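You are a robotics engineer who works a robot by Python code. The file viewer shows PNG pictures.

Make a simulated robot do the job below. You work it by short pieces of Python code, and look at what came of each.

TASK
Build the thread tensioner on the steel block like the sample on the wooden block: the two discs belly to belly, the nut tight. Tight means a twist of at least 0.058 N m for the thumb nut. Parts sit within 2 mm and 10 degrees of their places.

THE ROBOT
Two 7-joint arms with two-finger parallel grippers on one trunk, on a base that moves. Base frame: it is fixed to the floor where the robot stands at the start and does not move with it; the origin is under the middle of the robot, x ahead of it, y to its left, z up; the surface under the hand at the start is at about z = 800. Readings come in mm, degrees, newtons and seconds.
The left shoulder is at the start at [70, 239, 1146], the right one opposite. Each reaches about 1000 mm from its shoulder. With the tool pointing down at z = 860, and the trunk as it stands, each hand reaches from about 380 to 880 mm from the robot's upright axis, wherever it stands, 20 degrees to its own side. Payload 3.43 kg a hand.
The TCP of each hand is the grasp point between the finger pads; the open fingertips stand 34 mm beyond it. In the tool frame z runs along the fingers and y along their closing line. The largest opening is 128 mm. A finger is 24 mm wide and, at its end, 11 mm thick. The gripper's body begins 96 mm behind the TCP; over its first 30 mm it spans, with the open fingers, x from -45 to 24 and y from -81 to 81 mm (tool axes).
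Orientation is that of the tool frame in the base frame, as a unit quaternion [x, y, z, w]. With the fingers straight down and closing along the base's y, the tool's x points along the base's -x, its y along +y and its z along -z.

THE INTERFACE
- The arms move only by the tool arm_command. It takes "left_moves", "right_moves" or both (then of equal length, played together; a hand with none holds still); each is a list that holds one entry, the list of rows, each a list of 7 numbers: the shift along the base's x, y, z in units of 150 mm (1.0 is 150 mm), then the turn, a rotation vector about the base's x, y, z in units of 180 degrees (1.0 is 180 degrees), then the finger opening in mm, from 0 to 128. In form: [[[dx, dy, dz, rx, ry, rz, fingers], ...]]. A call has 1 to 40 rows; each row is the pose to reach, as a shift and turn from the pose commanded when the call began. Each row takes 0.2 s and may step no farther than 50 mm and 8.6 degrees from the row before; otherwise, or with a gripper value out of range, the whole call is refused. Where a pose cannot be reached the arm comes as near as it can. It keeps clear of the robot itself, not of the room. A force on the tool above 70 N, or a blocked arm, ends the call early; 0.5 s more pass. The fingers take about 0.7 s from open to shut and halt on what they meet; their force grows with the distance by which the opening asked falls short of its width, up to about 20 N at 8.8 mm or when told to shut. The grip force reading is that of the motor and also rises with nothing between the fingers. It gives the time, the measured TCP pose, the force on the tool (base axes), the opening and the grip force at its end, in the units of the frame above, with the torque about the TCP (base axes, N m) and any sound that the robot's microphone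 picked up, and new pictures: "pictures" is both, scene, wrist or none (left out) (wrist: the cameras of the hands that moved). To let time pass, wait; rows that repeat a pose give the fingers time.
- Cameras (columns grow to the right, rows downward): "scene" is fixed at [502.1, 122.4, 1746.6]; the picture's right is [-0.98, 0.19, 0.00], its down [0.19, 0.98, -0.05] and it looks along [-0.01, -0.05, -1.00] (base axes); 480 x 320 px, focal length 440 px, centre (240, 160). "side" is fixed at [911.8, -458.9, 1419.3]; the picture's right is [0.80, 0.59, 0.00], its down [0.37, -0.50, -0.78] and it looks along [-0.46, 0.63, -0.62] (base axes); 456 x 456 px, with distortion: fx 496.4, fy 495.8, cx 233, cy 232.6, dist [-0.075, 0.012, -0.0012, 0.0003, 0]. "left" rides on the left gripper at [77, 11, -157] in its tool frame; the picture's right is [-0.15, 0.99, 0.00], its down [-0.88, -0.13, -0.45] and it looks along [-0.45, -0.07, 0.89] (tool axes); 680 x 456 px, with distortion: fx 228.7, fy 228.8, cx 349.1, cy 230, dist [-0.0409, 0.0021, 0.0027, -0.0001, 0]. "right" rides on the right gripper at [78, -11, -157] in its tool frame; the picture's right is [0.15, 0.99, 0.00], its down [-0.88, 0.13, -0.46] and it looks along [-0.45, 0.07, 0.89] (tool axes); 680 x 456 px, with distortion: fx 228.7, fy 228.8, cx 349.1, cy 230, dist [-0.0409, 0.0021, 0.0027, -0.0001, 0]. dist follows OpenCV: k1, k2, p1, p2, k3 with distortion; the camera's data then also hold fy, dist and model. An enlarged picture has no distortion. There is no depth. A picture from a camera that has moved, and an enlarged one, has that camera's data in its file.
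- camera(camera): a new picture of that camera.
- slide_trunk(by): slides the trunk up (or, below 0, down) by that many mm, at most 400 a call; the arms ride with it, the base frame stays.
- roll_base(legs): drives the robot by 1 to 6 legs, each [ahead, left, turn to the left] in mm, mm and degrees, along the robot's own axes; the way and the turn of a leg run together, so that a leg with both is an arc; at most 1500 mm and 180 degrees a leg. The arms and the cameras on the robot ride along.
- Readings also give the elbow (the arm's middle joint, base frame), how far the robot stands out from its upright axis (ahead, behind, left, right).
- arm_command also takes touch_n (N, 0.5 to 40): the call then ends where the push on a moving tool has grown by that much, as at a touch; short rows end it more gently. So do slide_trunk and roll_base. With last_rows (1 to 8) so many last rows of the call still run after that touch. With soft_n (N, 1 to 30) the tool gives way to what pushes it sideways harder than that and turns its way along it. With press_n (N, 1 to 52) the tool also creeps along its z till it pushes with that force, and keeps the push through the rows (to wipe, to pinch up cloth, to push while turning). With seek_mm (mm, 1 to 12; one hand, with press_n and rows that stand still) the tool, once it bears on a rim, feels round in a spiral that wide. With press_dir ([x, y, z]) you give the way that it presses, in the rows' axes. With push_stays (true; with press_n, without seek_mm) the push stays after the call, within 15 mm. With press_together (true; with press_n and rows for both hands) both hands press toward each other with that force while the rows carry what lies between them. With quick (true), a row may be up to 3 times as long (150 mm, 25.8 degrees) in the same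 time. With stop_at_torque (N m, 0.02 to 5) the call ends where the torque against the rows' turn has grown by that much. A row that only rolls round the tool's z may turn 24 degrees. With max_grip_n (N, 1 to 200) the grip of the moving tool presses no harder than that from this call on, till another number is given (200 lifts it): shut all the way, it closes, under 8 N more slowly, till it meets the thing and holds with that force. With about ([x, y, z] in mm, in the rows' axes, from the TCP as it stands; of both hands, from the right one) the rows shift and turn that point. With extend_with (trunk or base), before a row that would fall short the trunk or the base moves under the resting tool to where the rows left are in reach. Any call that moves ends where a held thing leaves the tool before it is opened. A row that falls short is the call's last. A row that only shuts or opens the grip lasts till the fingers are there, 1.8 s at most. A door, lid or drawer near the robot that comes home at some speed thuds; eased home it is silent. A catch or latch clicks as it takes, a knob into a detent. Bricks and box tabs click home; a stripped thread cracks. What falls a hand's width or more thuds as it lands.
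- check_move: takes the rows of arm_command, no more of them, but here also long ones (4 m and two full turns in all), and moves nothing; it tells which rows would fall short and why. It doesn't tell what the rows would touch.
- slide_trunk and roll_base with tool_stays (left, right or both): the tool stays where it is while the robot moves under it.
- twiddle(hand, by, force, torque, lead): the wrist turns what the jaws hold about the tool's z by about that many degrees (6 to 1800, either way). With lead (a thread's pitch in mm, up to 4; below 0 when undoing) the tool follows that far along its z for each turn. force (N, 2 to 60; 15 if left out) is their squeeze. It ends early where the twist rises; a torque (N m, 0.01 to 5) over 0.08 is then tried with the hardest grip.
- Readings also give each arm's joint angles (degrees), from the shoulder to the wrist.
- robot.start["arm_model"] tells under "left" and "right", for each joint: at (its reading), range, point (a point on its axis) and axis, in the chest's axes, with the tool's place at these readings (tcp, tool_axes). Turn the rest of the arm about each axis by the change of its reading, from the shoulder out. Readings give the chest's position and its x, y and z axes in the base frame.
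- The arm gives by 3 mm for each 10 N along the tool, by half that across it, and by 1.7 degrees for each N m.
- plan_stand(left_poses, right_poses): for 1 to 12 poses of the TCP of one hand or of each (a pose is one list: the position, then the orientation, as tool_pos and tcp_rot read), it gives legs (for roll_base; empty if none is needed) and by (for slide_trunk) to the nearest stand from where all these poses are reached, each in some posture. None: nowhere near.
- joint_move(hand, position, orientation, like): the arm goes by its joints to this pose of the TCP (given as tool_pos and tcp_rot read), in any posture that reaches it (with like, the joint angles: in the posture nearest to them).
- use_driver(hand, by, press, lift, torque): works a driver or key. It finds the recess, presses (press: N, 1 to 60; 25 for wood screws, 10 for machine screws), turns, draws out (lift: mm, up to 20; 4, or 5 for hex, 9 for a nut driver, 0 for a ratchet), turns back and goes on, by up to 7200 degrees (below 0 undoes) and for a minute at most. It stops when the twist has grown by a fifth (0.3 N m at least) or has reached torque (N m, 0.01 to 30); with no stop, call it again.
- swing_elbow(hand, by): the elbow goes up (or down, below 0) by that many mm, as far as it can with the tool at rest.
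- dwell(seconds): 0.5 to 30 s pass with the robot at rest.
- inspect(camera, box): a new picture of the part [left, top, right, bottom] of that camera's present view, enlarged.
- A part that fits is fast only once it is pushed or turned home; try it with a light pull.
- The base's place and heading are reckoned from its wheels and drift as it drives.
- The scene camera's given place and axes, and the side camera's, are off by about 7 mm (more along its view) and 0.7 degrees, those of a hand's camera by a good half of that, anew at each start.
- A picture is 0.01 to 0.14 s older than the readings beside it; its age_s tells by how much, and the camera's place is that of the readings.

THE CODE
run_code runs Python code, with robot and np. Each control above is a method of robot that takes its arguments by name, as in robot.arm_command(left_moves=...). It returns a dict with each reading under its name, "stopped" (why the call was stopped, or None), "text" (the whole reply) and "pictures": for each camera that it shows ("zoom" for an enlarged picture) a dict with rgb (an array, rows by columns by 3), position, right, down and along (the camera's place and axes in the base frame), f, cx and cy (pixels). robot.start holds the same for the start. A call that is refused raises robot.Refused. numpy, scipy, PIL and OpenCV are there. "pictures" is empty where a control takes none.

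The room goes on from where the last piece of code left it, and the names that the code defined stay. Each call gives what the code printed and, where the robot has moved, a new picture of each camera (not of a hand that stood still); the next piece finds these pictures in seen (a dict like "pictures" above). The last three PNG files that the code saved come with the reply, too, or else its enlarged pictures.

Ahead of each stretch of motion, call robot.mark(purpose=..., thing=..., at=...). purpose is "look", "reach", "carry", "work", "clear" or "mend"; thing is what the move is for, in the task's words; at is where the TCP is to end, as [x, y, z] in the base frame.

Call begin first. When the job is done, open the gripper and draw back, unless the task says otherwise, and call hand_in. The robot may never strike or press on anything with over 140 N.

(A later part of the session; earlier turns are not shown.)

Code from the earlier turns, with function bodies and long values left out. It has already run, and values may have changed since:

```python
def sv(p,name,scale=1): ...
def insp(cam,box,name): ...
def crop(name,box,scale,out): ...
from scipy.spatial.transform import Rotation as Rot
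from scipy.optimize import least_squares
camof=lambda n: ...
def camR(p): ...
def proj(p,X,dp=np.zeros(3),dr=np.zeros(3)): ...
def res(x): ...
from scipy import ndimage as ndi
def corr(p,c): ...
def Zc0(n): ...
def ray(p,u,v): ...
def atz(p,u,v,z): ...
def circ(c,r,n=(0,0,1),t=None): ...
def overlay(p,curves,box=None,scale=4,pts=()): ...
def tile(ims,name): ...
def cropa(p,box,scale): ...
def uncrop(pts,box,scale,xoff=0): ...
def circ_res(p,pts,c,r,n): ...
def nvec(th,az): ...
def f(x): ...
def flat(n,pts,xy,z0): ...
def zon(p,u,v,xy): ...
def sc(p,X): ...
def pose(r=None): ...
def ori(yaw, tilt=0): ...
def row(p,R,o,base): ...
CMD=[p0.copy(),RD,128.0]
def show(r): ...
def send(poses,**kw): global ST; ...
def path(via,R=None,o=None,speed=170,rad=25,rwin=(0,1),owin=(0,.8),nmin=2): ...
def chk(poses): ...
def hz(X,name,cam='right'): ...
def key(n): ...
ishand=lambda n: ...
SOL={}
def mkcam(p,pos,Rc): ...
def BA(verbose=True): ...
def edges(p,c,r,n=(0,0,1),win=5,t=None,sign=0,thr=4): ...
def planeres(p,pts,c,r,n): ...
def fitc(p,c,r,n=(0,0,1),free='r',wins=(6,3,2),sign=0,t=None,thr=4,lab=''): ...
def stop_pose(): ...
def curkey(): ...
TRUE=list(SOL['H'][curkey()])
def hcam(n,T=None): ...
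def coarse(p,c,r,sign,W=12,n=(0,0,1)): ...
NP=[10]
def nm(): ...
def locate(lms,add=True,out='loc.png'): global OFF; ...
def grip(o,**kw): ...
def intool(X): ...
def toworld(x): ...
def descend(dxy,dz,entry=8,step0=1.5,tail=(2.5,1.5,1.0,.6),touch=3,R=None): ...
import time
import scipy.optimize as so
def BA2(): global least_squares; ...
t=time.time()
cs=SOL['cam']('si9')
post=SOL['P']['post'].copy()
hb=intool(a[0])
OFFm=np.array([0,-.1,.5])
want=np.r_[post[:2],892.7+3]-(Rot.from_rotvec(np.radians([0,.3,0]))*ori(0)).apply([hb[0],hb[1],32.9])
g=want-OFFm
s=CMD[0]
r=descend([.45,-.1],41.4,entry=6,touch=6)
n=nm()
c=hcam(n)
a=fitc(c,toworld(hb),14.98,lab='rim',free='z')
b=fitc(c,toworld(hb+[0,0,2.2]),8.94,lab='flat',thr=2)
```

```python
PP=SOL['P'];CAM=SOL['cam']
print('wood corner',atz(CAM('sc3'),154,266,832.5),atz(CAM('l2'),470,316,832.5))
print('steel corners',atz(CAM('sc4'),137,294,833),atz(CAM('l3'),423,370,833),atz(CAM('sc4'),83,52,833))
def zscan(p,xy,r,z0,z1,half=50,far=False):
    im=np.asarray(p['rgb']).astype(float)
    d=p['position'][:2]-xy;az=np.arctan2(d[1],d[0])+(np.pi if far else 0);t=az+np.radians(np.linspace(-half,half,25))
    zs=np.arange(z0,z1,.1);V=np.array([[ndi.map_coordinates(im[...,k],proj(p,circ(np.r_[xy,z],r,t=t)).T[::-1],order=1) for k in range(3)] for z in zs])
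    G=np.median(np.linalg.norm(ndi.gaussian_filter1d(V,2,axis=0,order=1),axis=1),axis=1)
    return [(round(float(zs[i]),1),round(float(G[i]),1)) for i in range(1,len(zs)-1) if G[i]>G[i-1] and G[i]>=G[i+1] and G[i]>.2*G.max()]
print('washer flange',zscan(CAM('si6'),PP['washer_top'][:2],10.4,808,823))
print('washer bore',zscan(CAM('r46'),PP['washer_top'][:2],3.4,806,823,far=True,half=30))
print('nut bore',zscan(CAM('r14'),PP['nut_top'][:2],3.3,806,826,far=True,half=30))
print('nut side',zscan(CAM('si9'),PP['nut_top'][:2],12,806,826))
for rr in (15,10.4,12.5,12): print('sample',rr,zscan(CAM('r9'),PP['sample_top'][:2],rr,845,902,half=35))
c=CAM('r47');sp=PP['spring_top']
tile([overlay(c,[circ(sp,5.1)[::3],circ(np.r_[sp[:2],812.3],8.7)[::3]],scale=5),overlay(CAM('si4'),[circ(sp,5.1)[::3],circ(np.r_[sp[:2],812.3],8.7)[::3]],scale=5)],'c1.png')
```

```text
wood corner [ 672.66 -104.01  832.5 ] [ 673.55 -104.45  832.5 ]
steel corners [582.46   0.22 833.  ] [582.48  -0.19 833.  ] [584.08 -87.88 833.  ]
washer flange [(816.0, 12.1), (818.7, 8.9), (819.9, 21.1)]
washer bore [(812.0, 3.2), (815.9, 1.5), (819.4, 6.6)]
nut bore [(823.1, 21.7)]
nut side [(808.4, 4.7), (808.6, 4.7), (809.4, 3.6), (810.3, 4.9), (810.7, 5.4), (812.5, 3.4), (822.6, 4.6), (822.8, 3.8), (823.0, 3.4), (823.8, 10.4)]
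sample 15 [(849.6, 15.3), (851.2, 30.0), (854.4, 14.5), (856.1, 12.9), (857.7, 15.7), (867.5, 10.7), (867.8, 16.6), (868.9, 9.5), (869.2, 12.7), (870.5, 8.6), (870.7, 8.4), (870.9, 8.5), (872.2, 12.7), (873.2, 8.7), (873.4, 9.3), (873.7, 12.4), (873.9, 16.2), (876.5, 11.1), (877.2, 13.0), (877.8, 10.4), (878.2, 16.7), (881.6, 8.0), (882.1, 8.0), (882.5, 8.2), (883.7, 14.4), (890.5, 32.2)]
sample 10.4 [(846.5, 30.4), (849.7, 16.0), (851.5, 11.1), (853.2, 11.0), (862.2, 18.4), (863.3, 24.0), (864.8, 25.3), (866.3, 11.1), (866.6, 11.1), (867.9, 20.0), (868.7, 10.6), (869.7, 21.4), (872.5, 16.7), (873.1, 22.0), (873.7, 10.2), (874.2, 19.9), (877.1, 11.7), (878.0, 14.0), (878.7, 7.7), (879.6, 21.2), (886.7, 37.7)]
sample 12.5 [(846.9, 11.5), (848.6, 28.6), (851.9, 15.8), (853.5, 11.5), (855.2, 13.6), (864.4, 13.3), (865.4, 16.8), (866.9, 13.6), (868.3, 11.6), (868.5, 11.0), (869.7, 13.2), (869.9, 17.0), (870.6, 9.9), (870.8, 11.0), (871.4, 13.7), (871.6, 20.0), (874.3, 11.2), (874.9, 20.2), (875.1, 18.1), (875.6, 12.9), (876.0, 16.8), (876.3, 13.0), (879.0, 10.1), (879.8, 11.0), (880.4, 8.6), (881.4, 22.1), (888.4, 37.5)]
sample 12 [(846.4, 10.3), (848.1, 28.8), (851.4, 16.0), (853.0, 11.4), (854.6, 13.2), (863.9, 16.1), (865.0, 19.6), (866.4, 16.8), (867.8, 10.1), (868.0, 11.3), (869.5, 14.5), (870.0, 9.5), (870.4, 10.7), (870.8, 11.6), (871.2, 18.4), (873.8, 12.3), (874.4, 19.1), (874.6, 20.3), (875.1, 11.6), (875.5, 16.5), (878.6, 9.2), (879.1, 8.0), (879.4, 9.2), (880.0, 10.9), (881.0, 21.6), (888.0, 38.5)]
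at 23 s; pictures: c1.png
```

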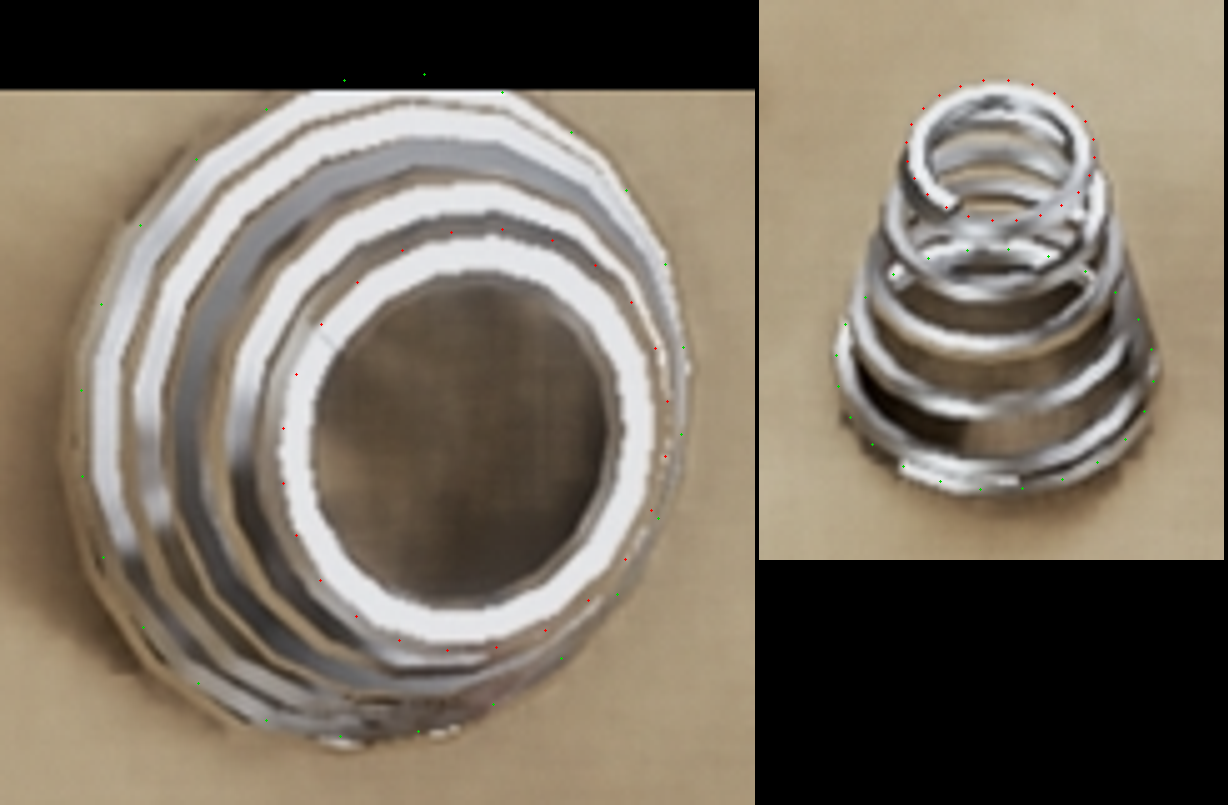

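```python
robot.mark(purpose='clear',thing='upper disc (belly down)',at=[549,-44,905])
r=grip(40)
gW=np.array([688.76,-71.64,849.2]);OFFm=np.array([-.45,-.1,.4]);g=gW-OFFm;s=CMD[0]
P=path([s+[2,0,22],g+[0,0,42],g],ori(-60),33,speed=120,rad=22,rwin=(.22,.78),owin=(.4,.8))
chk(P)
robot.mark(purpose='reach',thing='brass washer',at=gW.tolist())
r=send(P);OFF=OFFm
locate(['peg_A','peg_B','peg_dial','peg_spring','peg_washer','post','sample_top','washer_top'])
n='r%d'%NP[0];c=hcam(n)
a=fitc(c,PP['washer_top'],3.4,lab='hole');print(intool(a[0]))
n=nm();hz(PP['dial_face'],n)
```

```text
t 24.0 pos [547.7 -43.9 886.6] rot [ 0.11  0.34 -0.23] F [1.5, 0.6, -0.5] T [0.0, 0.0, 0.0] open 40.2 grip 0.2 stopped None
   joints [91.7, 22.8, -94.6, 107.1, -89.6, 85.7, -95.6] cmd [548.27 -44.5  886.71]
every row is in reach
t 28.4 pos [689.5 -71.  849.1] rot [  0.12   0.24 -60.  ] F [-0.5, -0.2, 0.2] T [0.01, -0.01, 0.02] open 34.0 grip 0.0 stopped None
   joints [88.7, 18.4, -96.0, 77.9, -89.9, 83.2, -60.5] cmd [689.21 -71.54 848.8 ]
  peg_A q1.00 c [625.1   59.93 834.73] r 1.81 n 61 mad 0.007
  peg_B q1.00 c [686.29   6.28 834.76] r 1.81 n 72 mad 0.009
  peg_dial q1.00 c [685.    61.22 834.89] r 1.81 n 72 mad 0.009
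  peg_spring q1.00 c [626.29   4.97 834.85] r 1.81 n 72 mad 0.010
  peg_washer q1.00 c [687.36 -43.64 834.8 ] r 1.82 n 72 mad 0.004
  post q1.00 c [549.16 -44.66 892.71] r 2.01 n 72 mad 0.009
  sample_top q0.21 c [ 643.21 -139.44  898.94] r 3.35 n 23 mad 0.035
  washer_top q0.67 c [689.1  -71.72 819.42] r 3.41 n 55 mad 0.016
TRUE [688.86 -71.33 848.73] d [-0.64 -0.33 -0.37 -0.03  0.02  0.04] OFF [-0.35  0.21 -0.07] res [ 0.37 -0.04 -0.79 -1.36  0.06  0.3   0.14  0.74  0.08 -0.48 -0.18  0.03  0.2   0.57]
hole c [688.71 -71.61 819.42] r 3.41 n 63 mad 0.030
[-0.29 -0.24 29.31]
at 28 s; pictures: scene, right, side, r67.png, loc.png, r68.png
```

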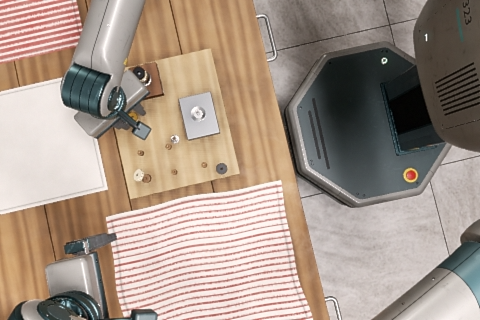

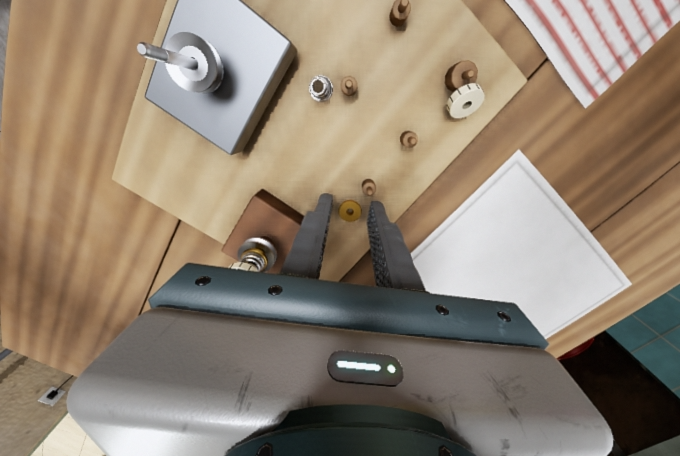

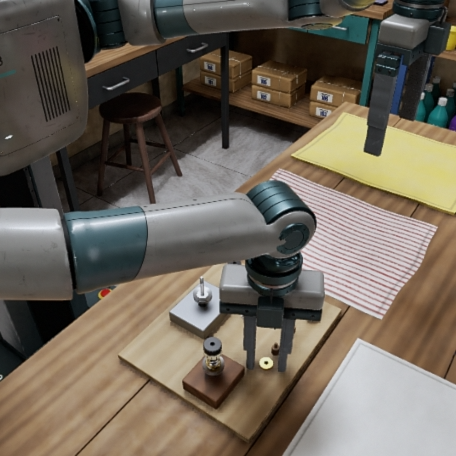

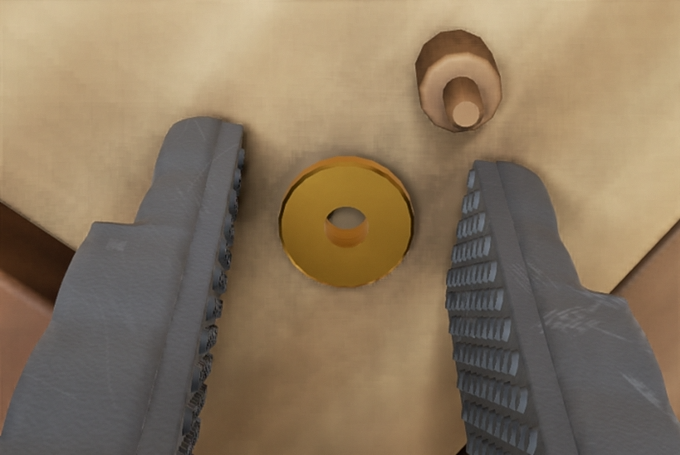

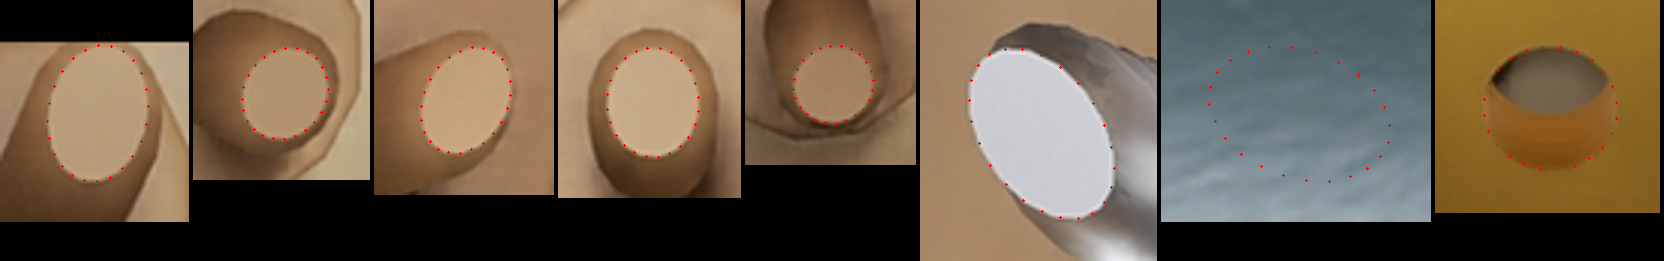

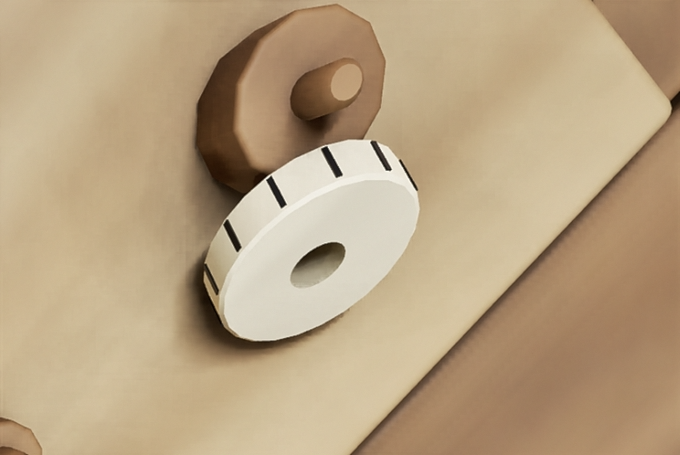

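```python
T68=list(TRUE)
r=grip(0,max_grip_n=12)
n=nm();hz(toworld([0,0,30]),n);c=hcam(n)
a=fitc(c,coarse(c,toworld([-.3,-.15,29.3]),3.4,0)[0],3.4,lab='hole',wins=(3,2));hb=intool(a[0]);print(hb)
assert 17<r['right_opening']<22
def hover(hb,zb,gap=2.5,OFFm=np.array([-.5,0,.4])):
    want=np.r_[post[:2],post[2]+gap]-(Rot.from_rotvec(np.radians([0,.3,0]))*ori(0)).apply([hb[0],hb[1],zb])
    return want,want-OFFm
want,g=hover(hb,36.8);s=CMD[0]
robot.mark(purpose='carry',thing='brass washer',at=[float(want[0]),float(want[1]),892.3])
r=send(path([s+[0,0,42],[620,-56,948],g+[0,0,16],g],ori(0),speed=110,rad=25,rwin=(.1,.9)))
OFF=want-g
locate(['peg_nut','nut_top','peg_A'])
n=nm();hz(toworld([0,0,30]),n);c=hcam(n)
a=fitc(c,toworld(hb),3.4,lab='hole',wins=(3,2));b=fitc(c,toworld(hb),9.8,lab='face',wins=(2,2))
print(intool(a[0]),intool(b[0]),'post',post)
tile([overlay(c,[circ(*a)[::3],circ(*b)[::2],circ(post,2)[::4],circ(a[0]-[0,0,7.5],3.4)[::3]],scale=5)],'c1.png')
```

```text
t 29.7 pos [689.3 -70.8 849. ] rot [  0.12  -0.24 -60.  ] F [-0.6, 0.5, -0.2] T [-0.01, -0.03, 0.03] open 19.9 grip 11.3 stopped None
   joints [88.8, 18.4, -96.1, 78.2, -90.2, 83.1, -60.2] cmd [689.21 -71.54 848.8 ]
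hole c [688.93 -71.93 819.43] r 3.42 n 63 mad 0.018
[-0.68 -0.21 29.3 ]
t 32.8 pos [549.3 -43.4 932.8] rot [0.11 0.11 0.  ] F [0.7, 0.0, 0.4] T [-0.02, 0.0, 0.02] open 19.9 grip 11.5 stopped None
   joints [94.6, 22.9, -91.5, 106.9, -86.1, 88.9, -96.1] cmd [549.18 -44.43 931.61]
  peg_nut q0.92 c [559.46  58.38 834.83] r 1.73 n 68 mad 0.041
  nut_top q1.00 c [525.19  73.48 823.04] r 3.29 n 70 mad 0.016
  peg_A q0.76 c [624.34  59.86 834.73] r 1.73 n 54 mad 0.029
TRUE [549.54 -43.99 932.37] d [ 0.24 -0.59 -0.43 -0.04 -0.    0.  ] OFF [0.36 0.45 0.75] res [-0.17  0.18 -0.13  0.02  0.16 -0.23]
hole c [550.15 -44.14 903.07] r 3.43 n 71 mad 0.016
face c [550.18 -44.13 903.07] r 9.95 n 60 mad 0.026
[-0.67 -0.19 29.3 ] [-0.7  -0.18 29.3 ] post [549.16 -44.65 892.71]
at 33 s; pictures: scene, right, side, loc.png, r73.png, c1.png
```

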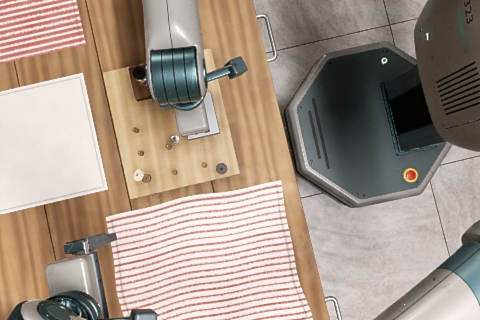

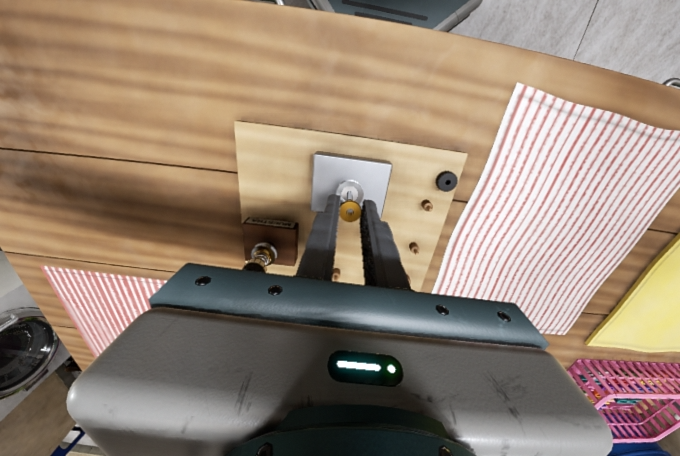

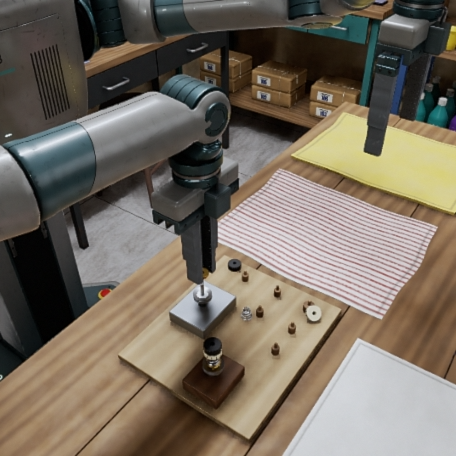

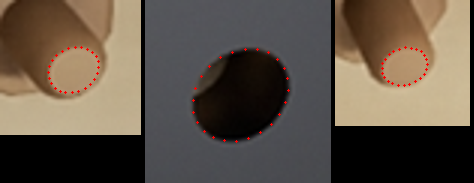

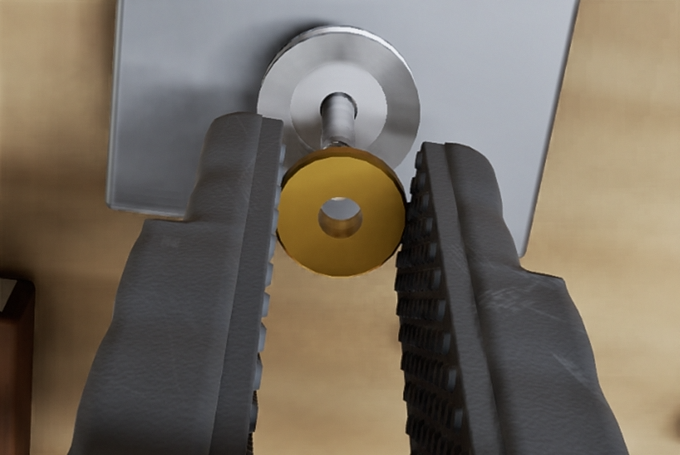

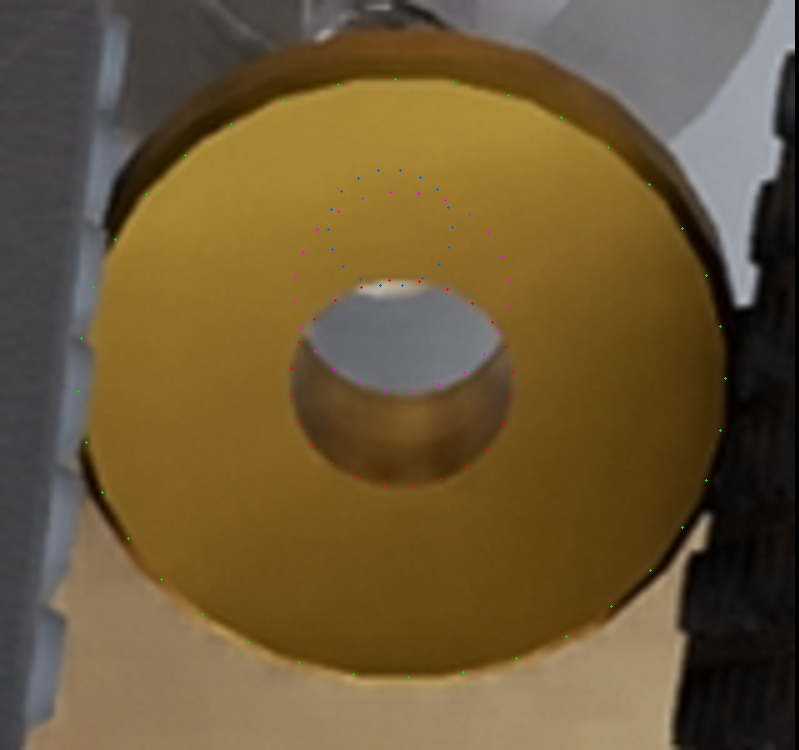

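```python
r=descend([-.9,-.42],39.9,entry=6,step0=1.2,touch=6)
locate(['peg_nut','nut_top','peg_A','post'])
n=nm();hz(toworld([0,0,15]),n);hz([549,-45,855],'si8','side')
c=hcam(n);b=fitc(c,toworld(hb),9.95,lab='face',wins=(3,2))
```

```text
t 36.0 pos [547.4 -43.3 892.7] rot [0. 0. 0.] F [0.3, -1.8, 0.1] T [-0.05, 0.01, -0.02] open 19.9 grip 11.7 stopped None
   joints [91.3, 22.8, -93.5, 107.2, -90.0, 86.8, -95.6] cmd [548.28 -44.85 891.71]
  peg_nut q0.79 c [559.59  58.18 834.83] r 1.76 n 57 mad 0.024
  nut_top q1.00 c [525.31  73.29 823.04] r 3.29 n 72 mad 0.016
  peg_A q0.75 c [624.32  59.68 834.73] r 1.74 n 51 mad 0.029
  post q0.99 c [548.52 -44.58 892.71] r 1.99 n 72 mad 0.013
TRUE [548.48 -43.93 892.87] d [ 1.08 -0.63  0.17 -0.03  0.03  0.04] OFF [0.21 0.92 1.16] res [ 0.14 -0.25 -0.11  0.08 -0.02 -0.17 -0.13  0.36]
face c [549.1  -44.17 863.57] r 9.98 n 59 mad 0.032
at 36 s; pictures: scene, right, side, loc.png, r78.png, si8.png
```

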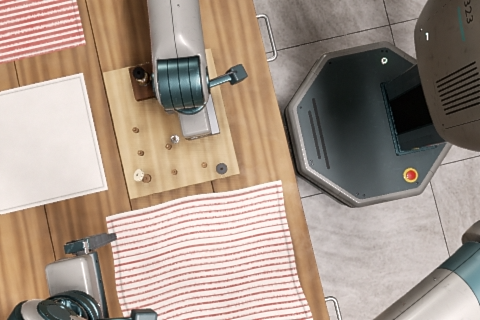

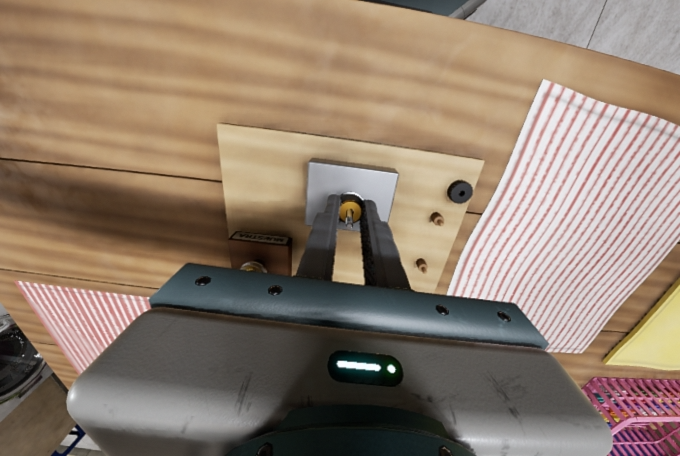

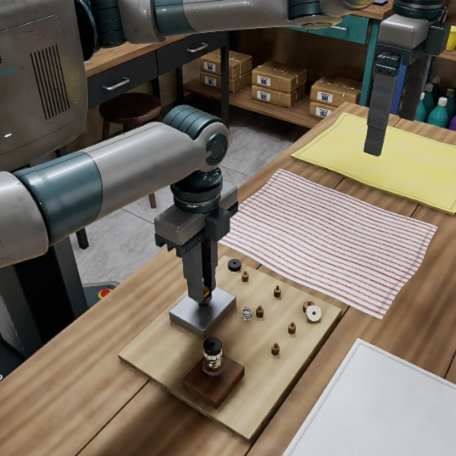

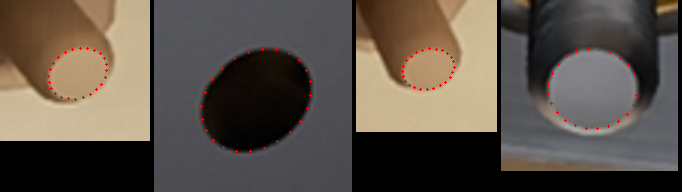

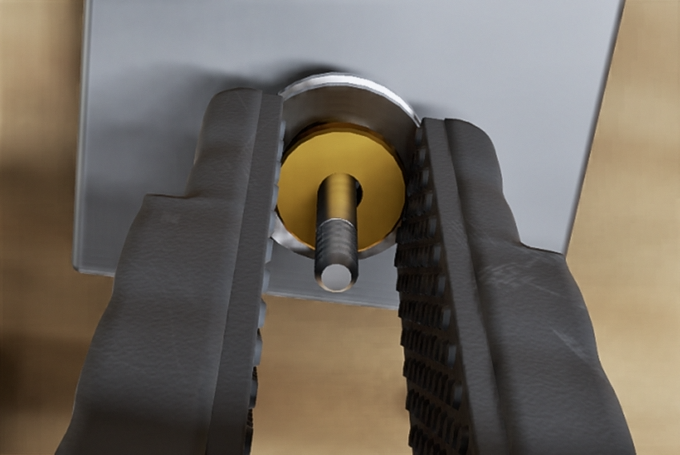

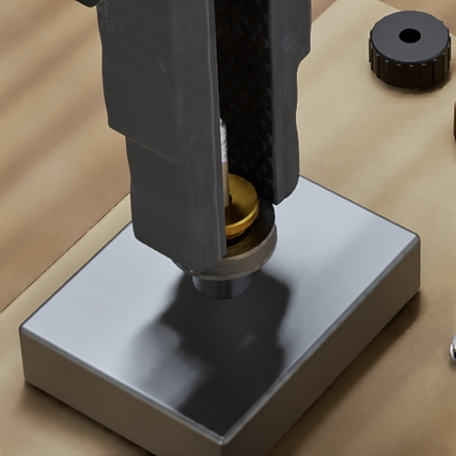

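```python
robot.mark(purpose='clear',thing='brass washer',at=[575,-43,910])
r=grip(32)
gS=np.array([609.9,-9.1,847.2]);OFFm=np.array([-.4,.1,.4]);g=gS-OFFm;s=CMD[0]
P=path([s+[2,0,15],s+[30,3,15],g+[0,0,50],g],ori(33),26,speed=60,rad=20,rwin=(.27,.62),owin=(.4,.8))
chk(P)
robot.mark(purpose='reach',thing='spring',at=gS.tolist())
r=send(P);OFF=OFFm
locate(['peg_A','peg_nut','nut_top','peg_washer','post','sample_top'])
n=nm();hz(PP['spring_top']-[0,0,9],n);c=hcam(n);sp=PP['spring_top']
print(intool(sp),intool(np.r_[sp[:2],812]))
tile([overlay(c,[circ(sp,5.1)[::3],circ(np.r_[sp[:2],812.5],8.75)[::3]],scale=5)],'c1.png')
```

```text
t 36.8 pos [548.4 -42.8 891.6] rot [0.   0.11 0.  ] F [0.0, 0.6, 1.0] T [0.02, 0.0, 0.0] open 31.9 grip 0.0 stopped None
   joints [91.2, 22.7, -93.5, 107.1, -90.0, 86.8, -95.6] cmd [548.28 -44.85 891.71]
every row is in reach
t 40.4 pos [609.3  -7.9 846.9] rot [ 0.   -0.12 33.1 ] F [-0.4, -0.7, -0.4] T [-0.03, -0.01, -0.04] open 25.9 grip 0.0 stopped None
   joints [86.9, 15.9, -95.1, 91.4, -93.5, 83.9, -137.2] cmd [610.3  -9.2 846.8]
  peg_A q0.11 c [625.38  58.78 834.73] r 3.54 n 18 mad 0.058
  peg_nut q0.78 c [560.02  58.14 834.83] r 1.77 n 57 mad 0.024
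  nut_top q1.00 c [525.76  73.09 823.04] r 3.29 n 72 mad 0.013
  peg_washer q0.47 c [686.84 -43.53 834.8 ] r 1.67 n 46 mad 0.022
  post q1.00 c [549.14 -44.57 892.71] r 2.01 n 72 mad 0.008
  sample_top q0.98 c [ 644.36 -139.2   898.94] r 3.34 n 72 mad 0.010
TRUE [609.59  -8.54 847.15] d [ 0.29 -0.64  0.25  0.05  0.03  0.01] OFF [-0.71  0.66  0.35] res [-0.14 -0.34  0.24  0.45 -0.12 -0.09 -0.    0.04]
[ 0.07 -0.59 17.34] [ 0.11 -0.6  35.15]
at 40 s; pictures: scene, right, side, loc.png, r85.png, c1.png
```

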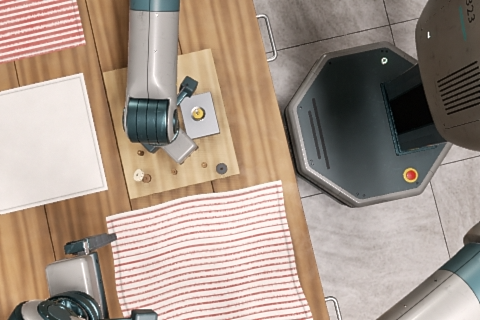

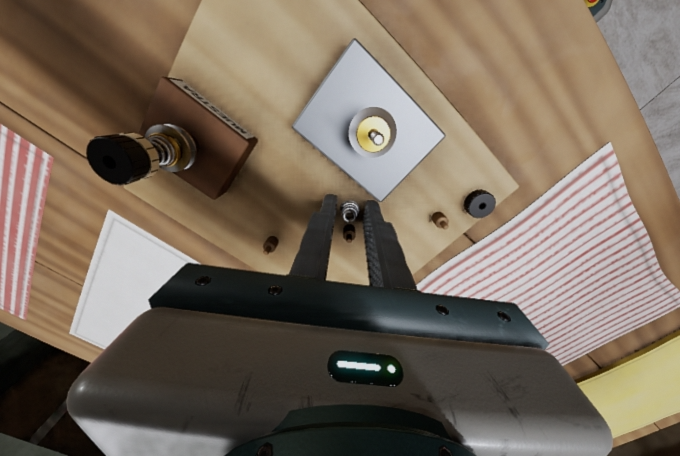

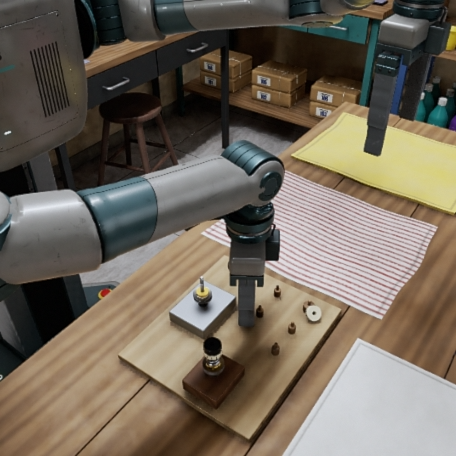

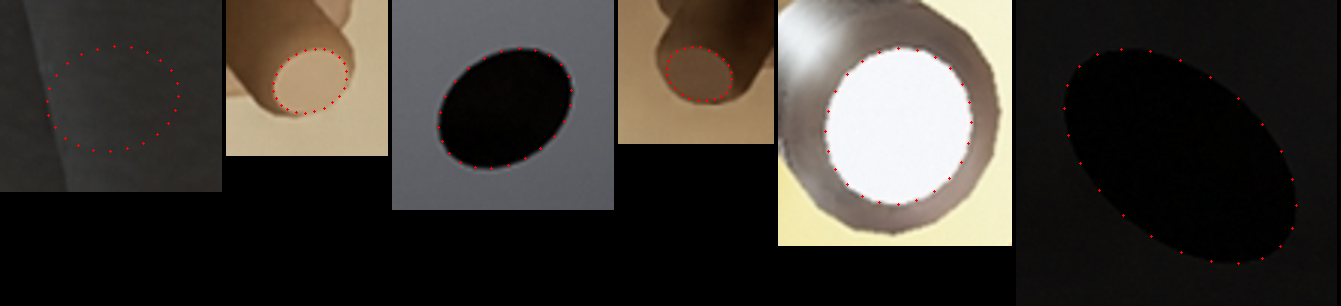

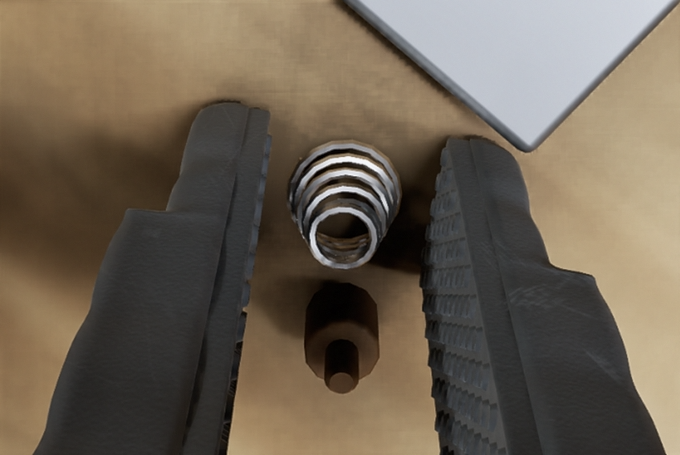

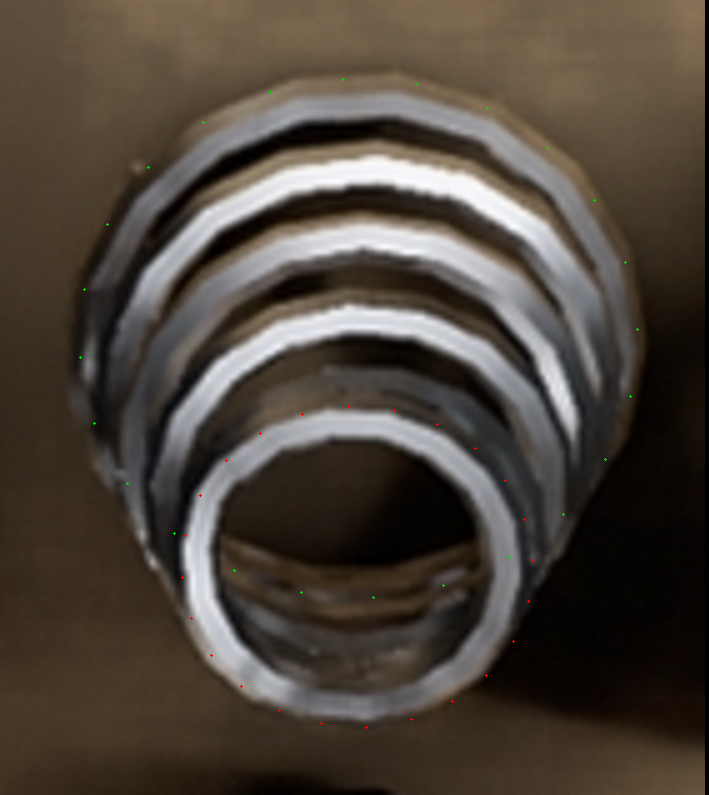

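```python
r=grip(0,max_grip_n=8)
locate(['peg_nut','nut_top','post','sample_top'])
n=nm();hz(PP['spring_top']-[0,0,9],n);c=hcam(n)
tile([overlay(c,[circ(toworld([0,-.15,17.4]),5.1)[::3],circ(toworld([0,-.15,34.6]),8.9)[::3]],scale=5)],'c1.png')
```

```text
t 41.2 pos [609.2  -7.5 846.5] rot [ 0.   0.  33.1] F [-0.1, 0.5, -0.4] T [-0.02, -0.01, 0.01] open 17.4 grip 6.8 stopped None
   joints [86.9, 15.8, -95.1, 91.3, -93.4, 84.0, -137.3] cmd [610.3  -9.2 846.8]
  peg_nut q0.81 c [559.96  58.   834.83] r 1.77 n 58 mad 0.026
  nut_top q1.00 c [525.7   73.06 823.04] r 3.29 n 72 mad 0.012
  post q1.00 c [549.08 -44.71 892.71] r 2.01 n 72 mad 0.008
  sample_top q0.98 c [ 644.28 -139.3   898.94] r 3.34 n 72 mad 0.009
TRUE [609.45  -7.94 846.92] d [ 0.25 -0.44  0.42  0.03  0.02  0.01] OFF [-0.85  1.26  0.12] res [ 0.15 -0.02  0.02  0.05 -0.13  0.05 -0.02 -0.06]
at 41 s; pictures: scene, right, side, loc.png, r90.png, c1.png
```

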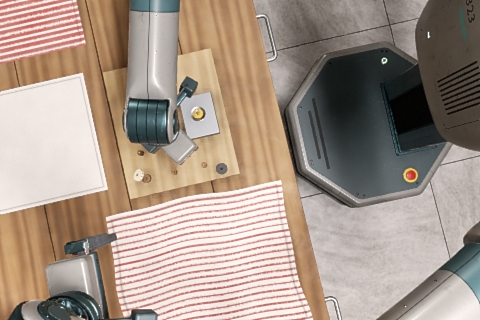

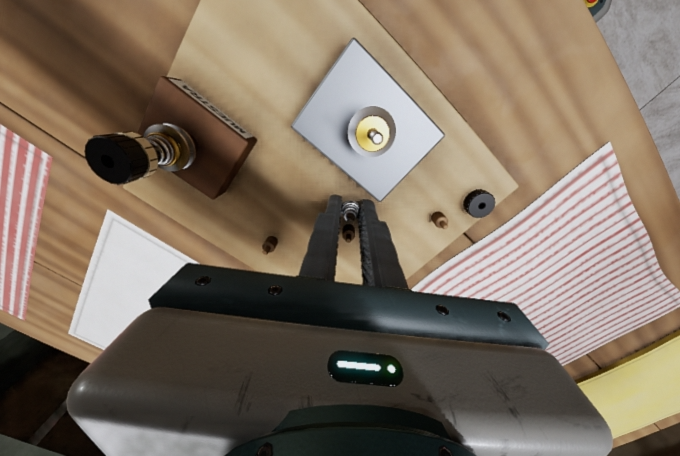

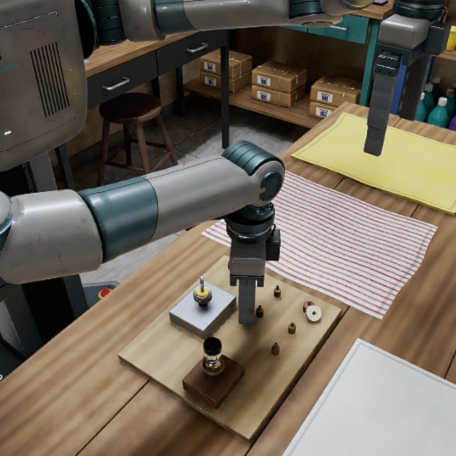

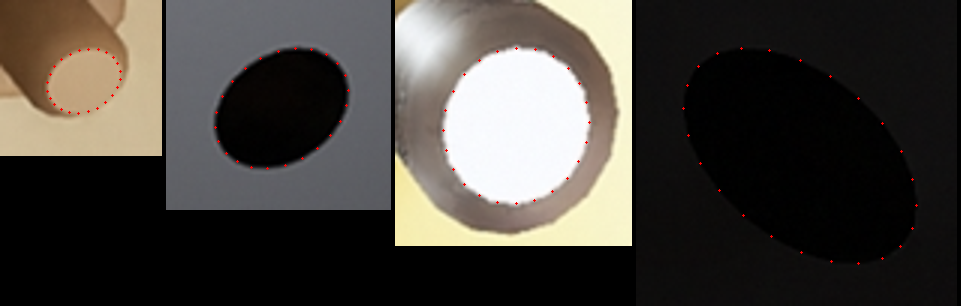

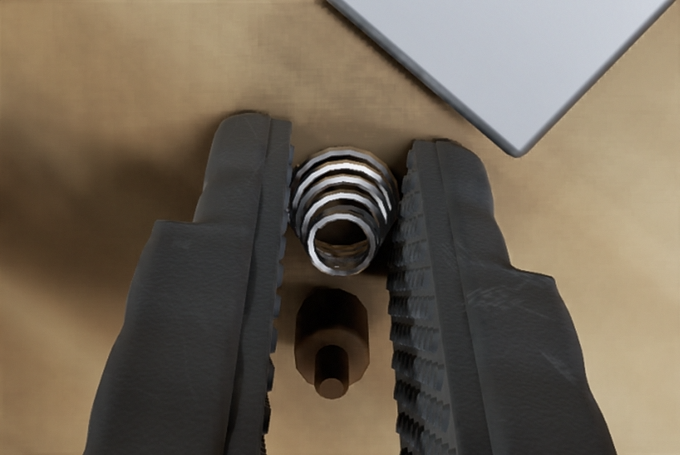

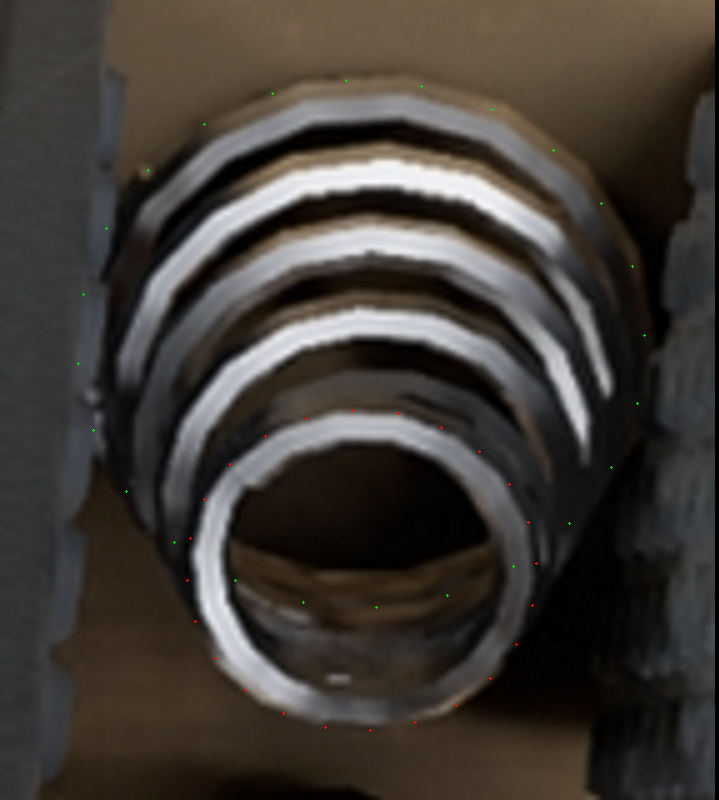

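```python
hb=np.array([0,0,17.4])
want,g=hover(hb,35,gap=3,OFFm=np.array([-.1,.7,.7]));s=CMD[0]
robot.mark(purpose='carry',thing='spring',at=[float(want[0]),float(want[1]),898.0])
r=send(path([s+[0,0,70],[580,-27,948],g+[0,0,16],g],ori(0),speed=85,rad=25,rwin=(.25,.85)))
OFF=want-g
locate(['peg_nut','nut_top','peg_A'])
n=nm();hz(toworld([0,0,30]),n);c=hcam(n)
print('top',toworld(hb),'base',toworld([0,0,35]),'post',post)
tile([overlay(c,[circ(toworld([0,-.15,17.4]),5.1)[::3],circ(toworld([0,-.15,34.6]),8.9)[::3],circ(post,2)[::4]],scale=5)],'c1.png')
```

```text
t 43.6 pos [550.2 -44.3 931.9] rot [-0.11  0.23 -0.23] F [0.3, 0.1, 0.1] T [-0.01, 0.03, -0.02] open 17.3 grip 6.5 stopped None
   joints [93.4, 22.8, -91.1, 106.8, -87.0, 89.4, -95.9] cmd [549.45 -45.35 930.01]
  peg_nut q0.91 c [560.1   58.36 834.83] r 1.76 n 66 mad 0.046
  nut_top q1.00 c [525.71  73.55 823.04] r 3.30 n 70 mad 0.019
  peg_A q0.78 c [625.1   59.78 834.73] r 1.74 n 53 mad 0.030
TRUE [549.96 -44.35 930.86] d [-0.24 -0.05 -1.04 -0.04  0.01  0.05] OFF [0.52 1.   0.85] res [ 0.06 -0.03 -0.49  0.28  0.46 -0.45]
top [549.89 -44.4  913.46] base [549.82 -44.45 895.86] post [549.16 -44.65 892.71]
at 44 s; pictures: scene, right, side, loc.png, r94.png, c1.png
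```

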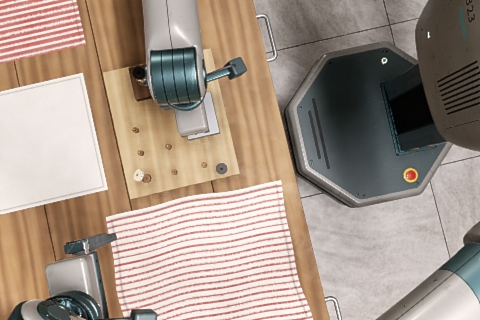

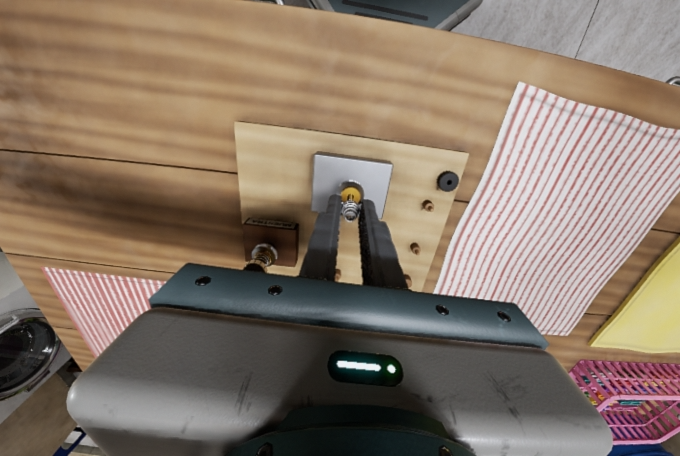

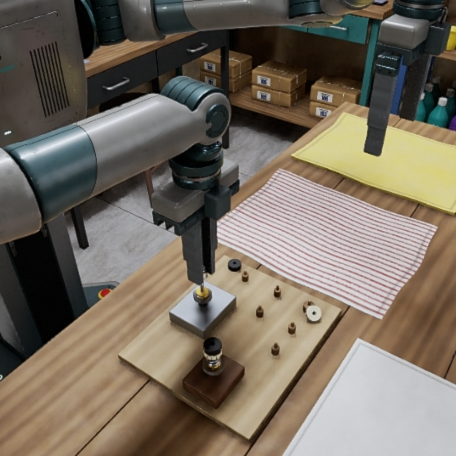

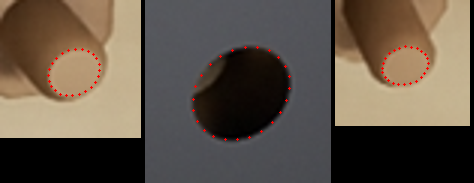

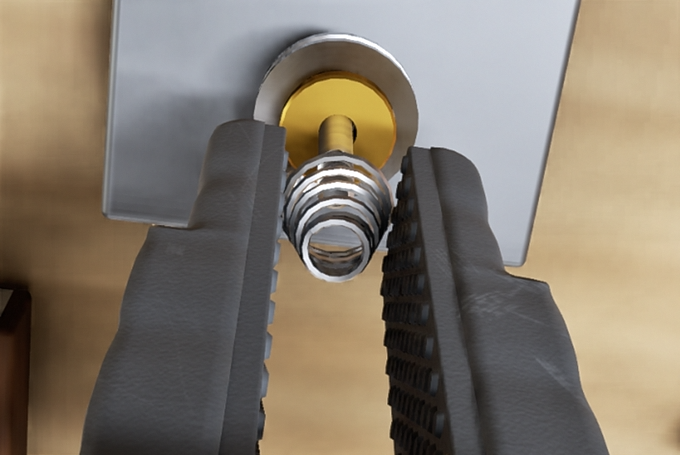

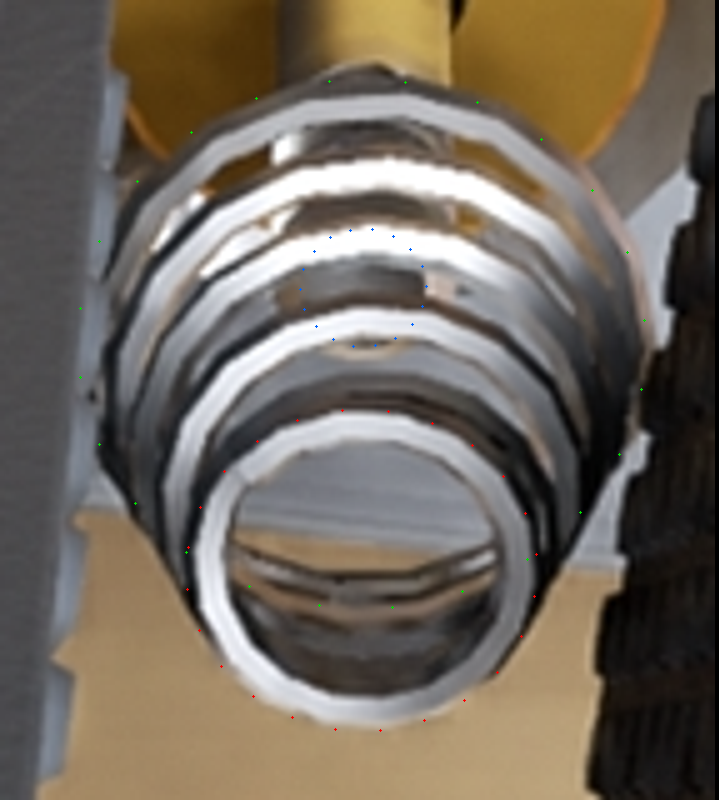

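```python
r=descend([-.7,-.3],32.8,entry=24,step0=2.4,touch=4)
locate(['peg_nut','nut_top','peg_A','post'])
n=nm();hz(toworld([0,0,20]),n);hz([549,-45,865],'si8','side')
print('base',toworld([0,0,35]))
```

```text
t 46.8 pos [549.2 -45.4 897.5] rot [-0.11  0.11 -0.11] F [0.5, -0.1, -0.2] T [0.01, -0.01, 0.02] open 17.3 grip 6.7 stopped None
   joints [90.7, 22.9, -92.6, 107.2, -90.2, 87.6, -95.6] cmd [548.75 -45.65 897.21]
  peg_nut q0.82 c [560.65  57.54 834.83] r 1.75 n 58 mad 0.026
  nut_top q1.00 c [526.38  72.56 823.04] r 3.28 n 72 mad 0.002
  peg_A q0.77 c [625.34  59.09 834.73] r 1.76 n 47 mad 0.031
  post q0.99 c [549.67 -44.99 892.71] r 1.98 n 72 mad 0.015
TRUE [548.56 -44.7  898.1 ] d [-0.64  0.7   0.6   0.07  0.05  0.03] OFF [-0.18  0.95  0.89] res [ 0.29 -0.26  0.3   0.26 -0.08 -0.21 -0.26  0.11]
base [548.46 -44.73 863.1 ]
at 47 s; pictures: scene, right, side, loc.png, r99.png, si8.png
```

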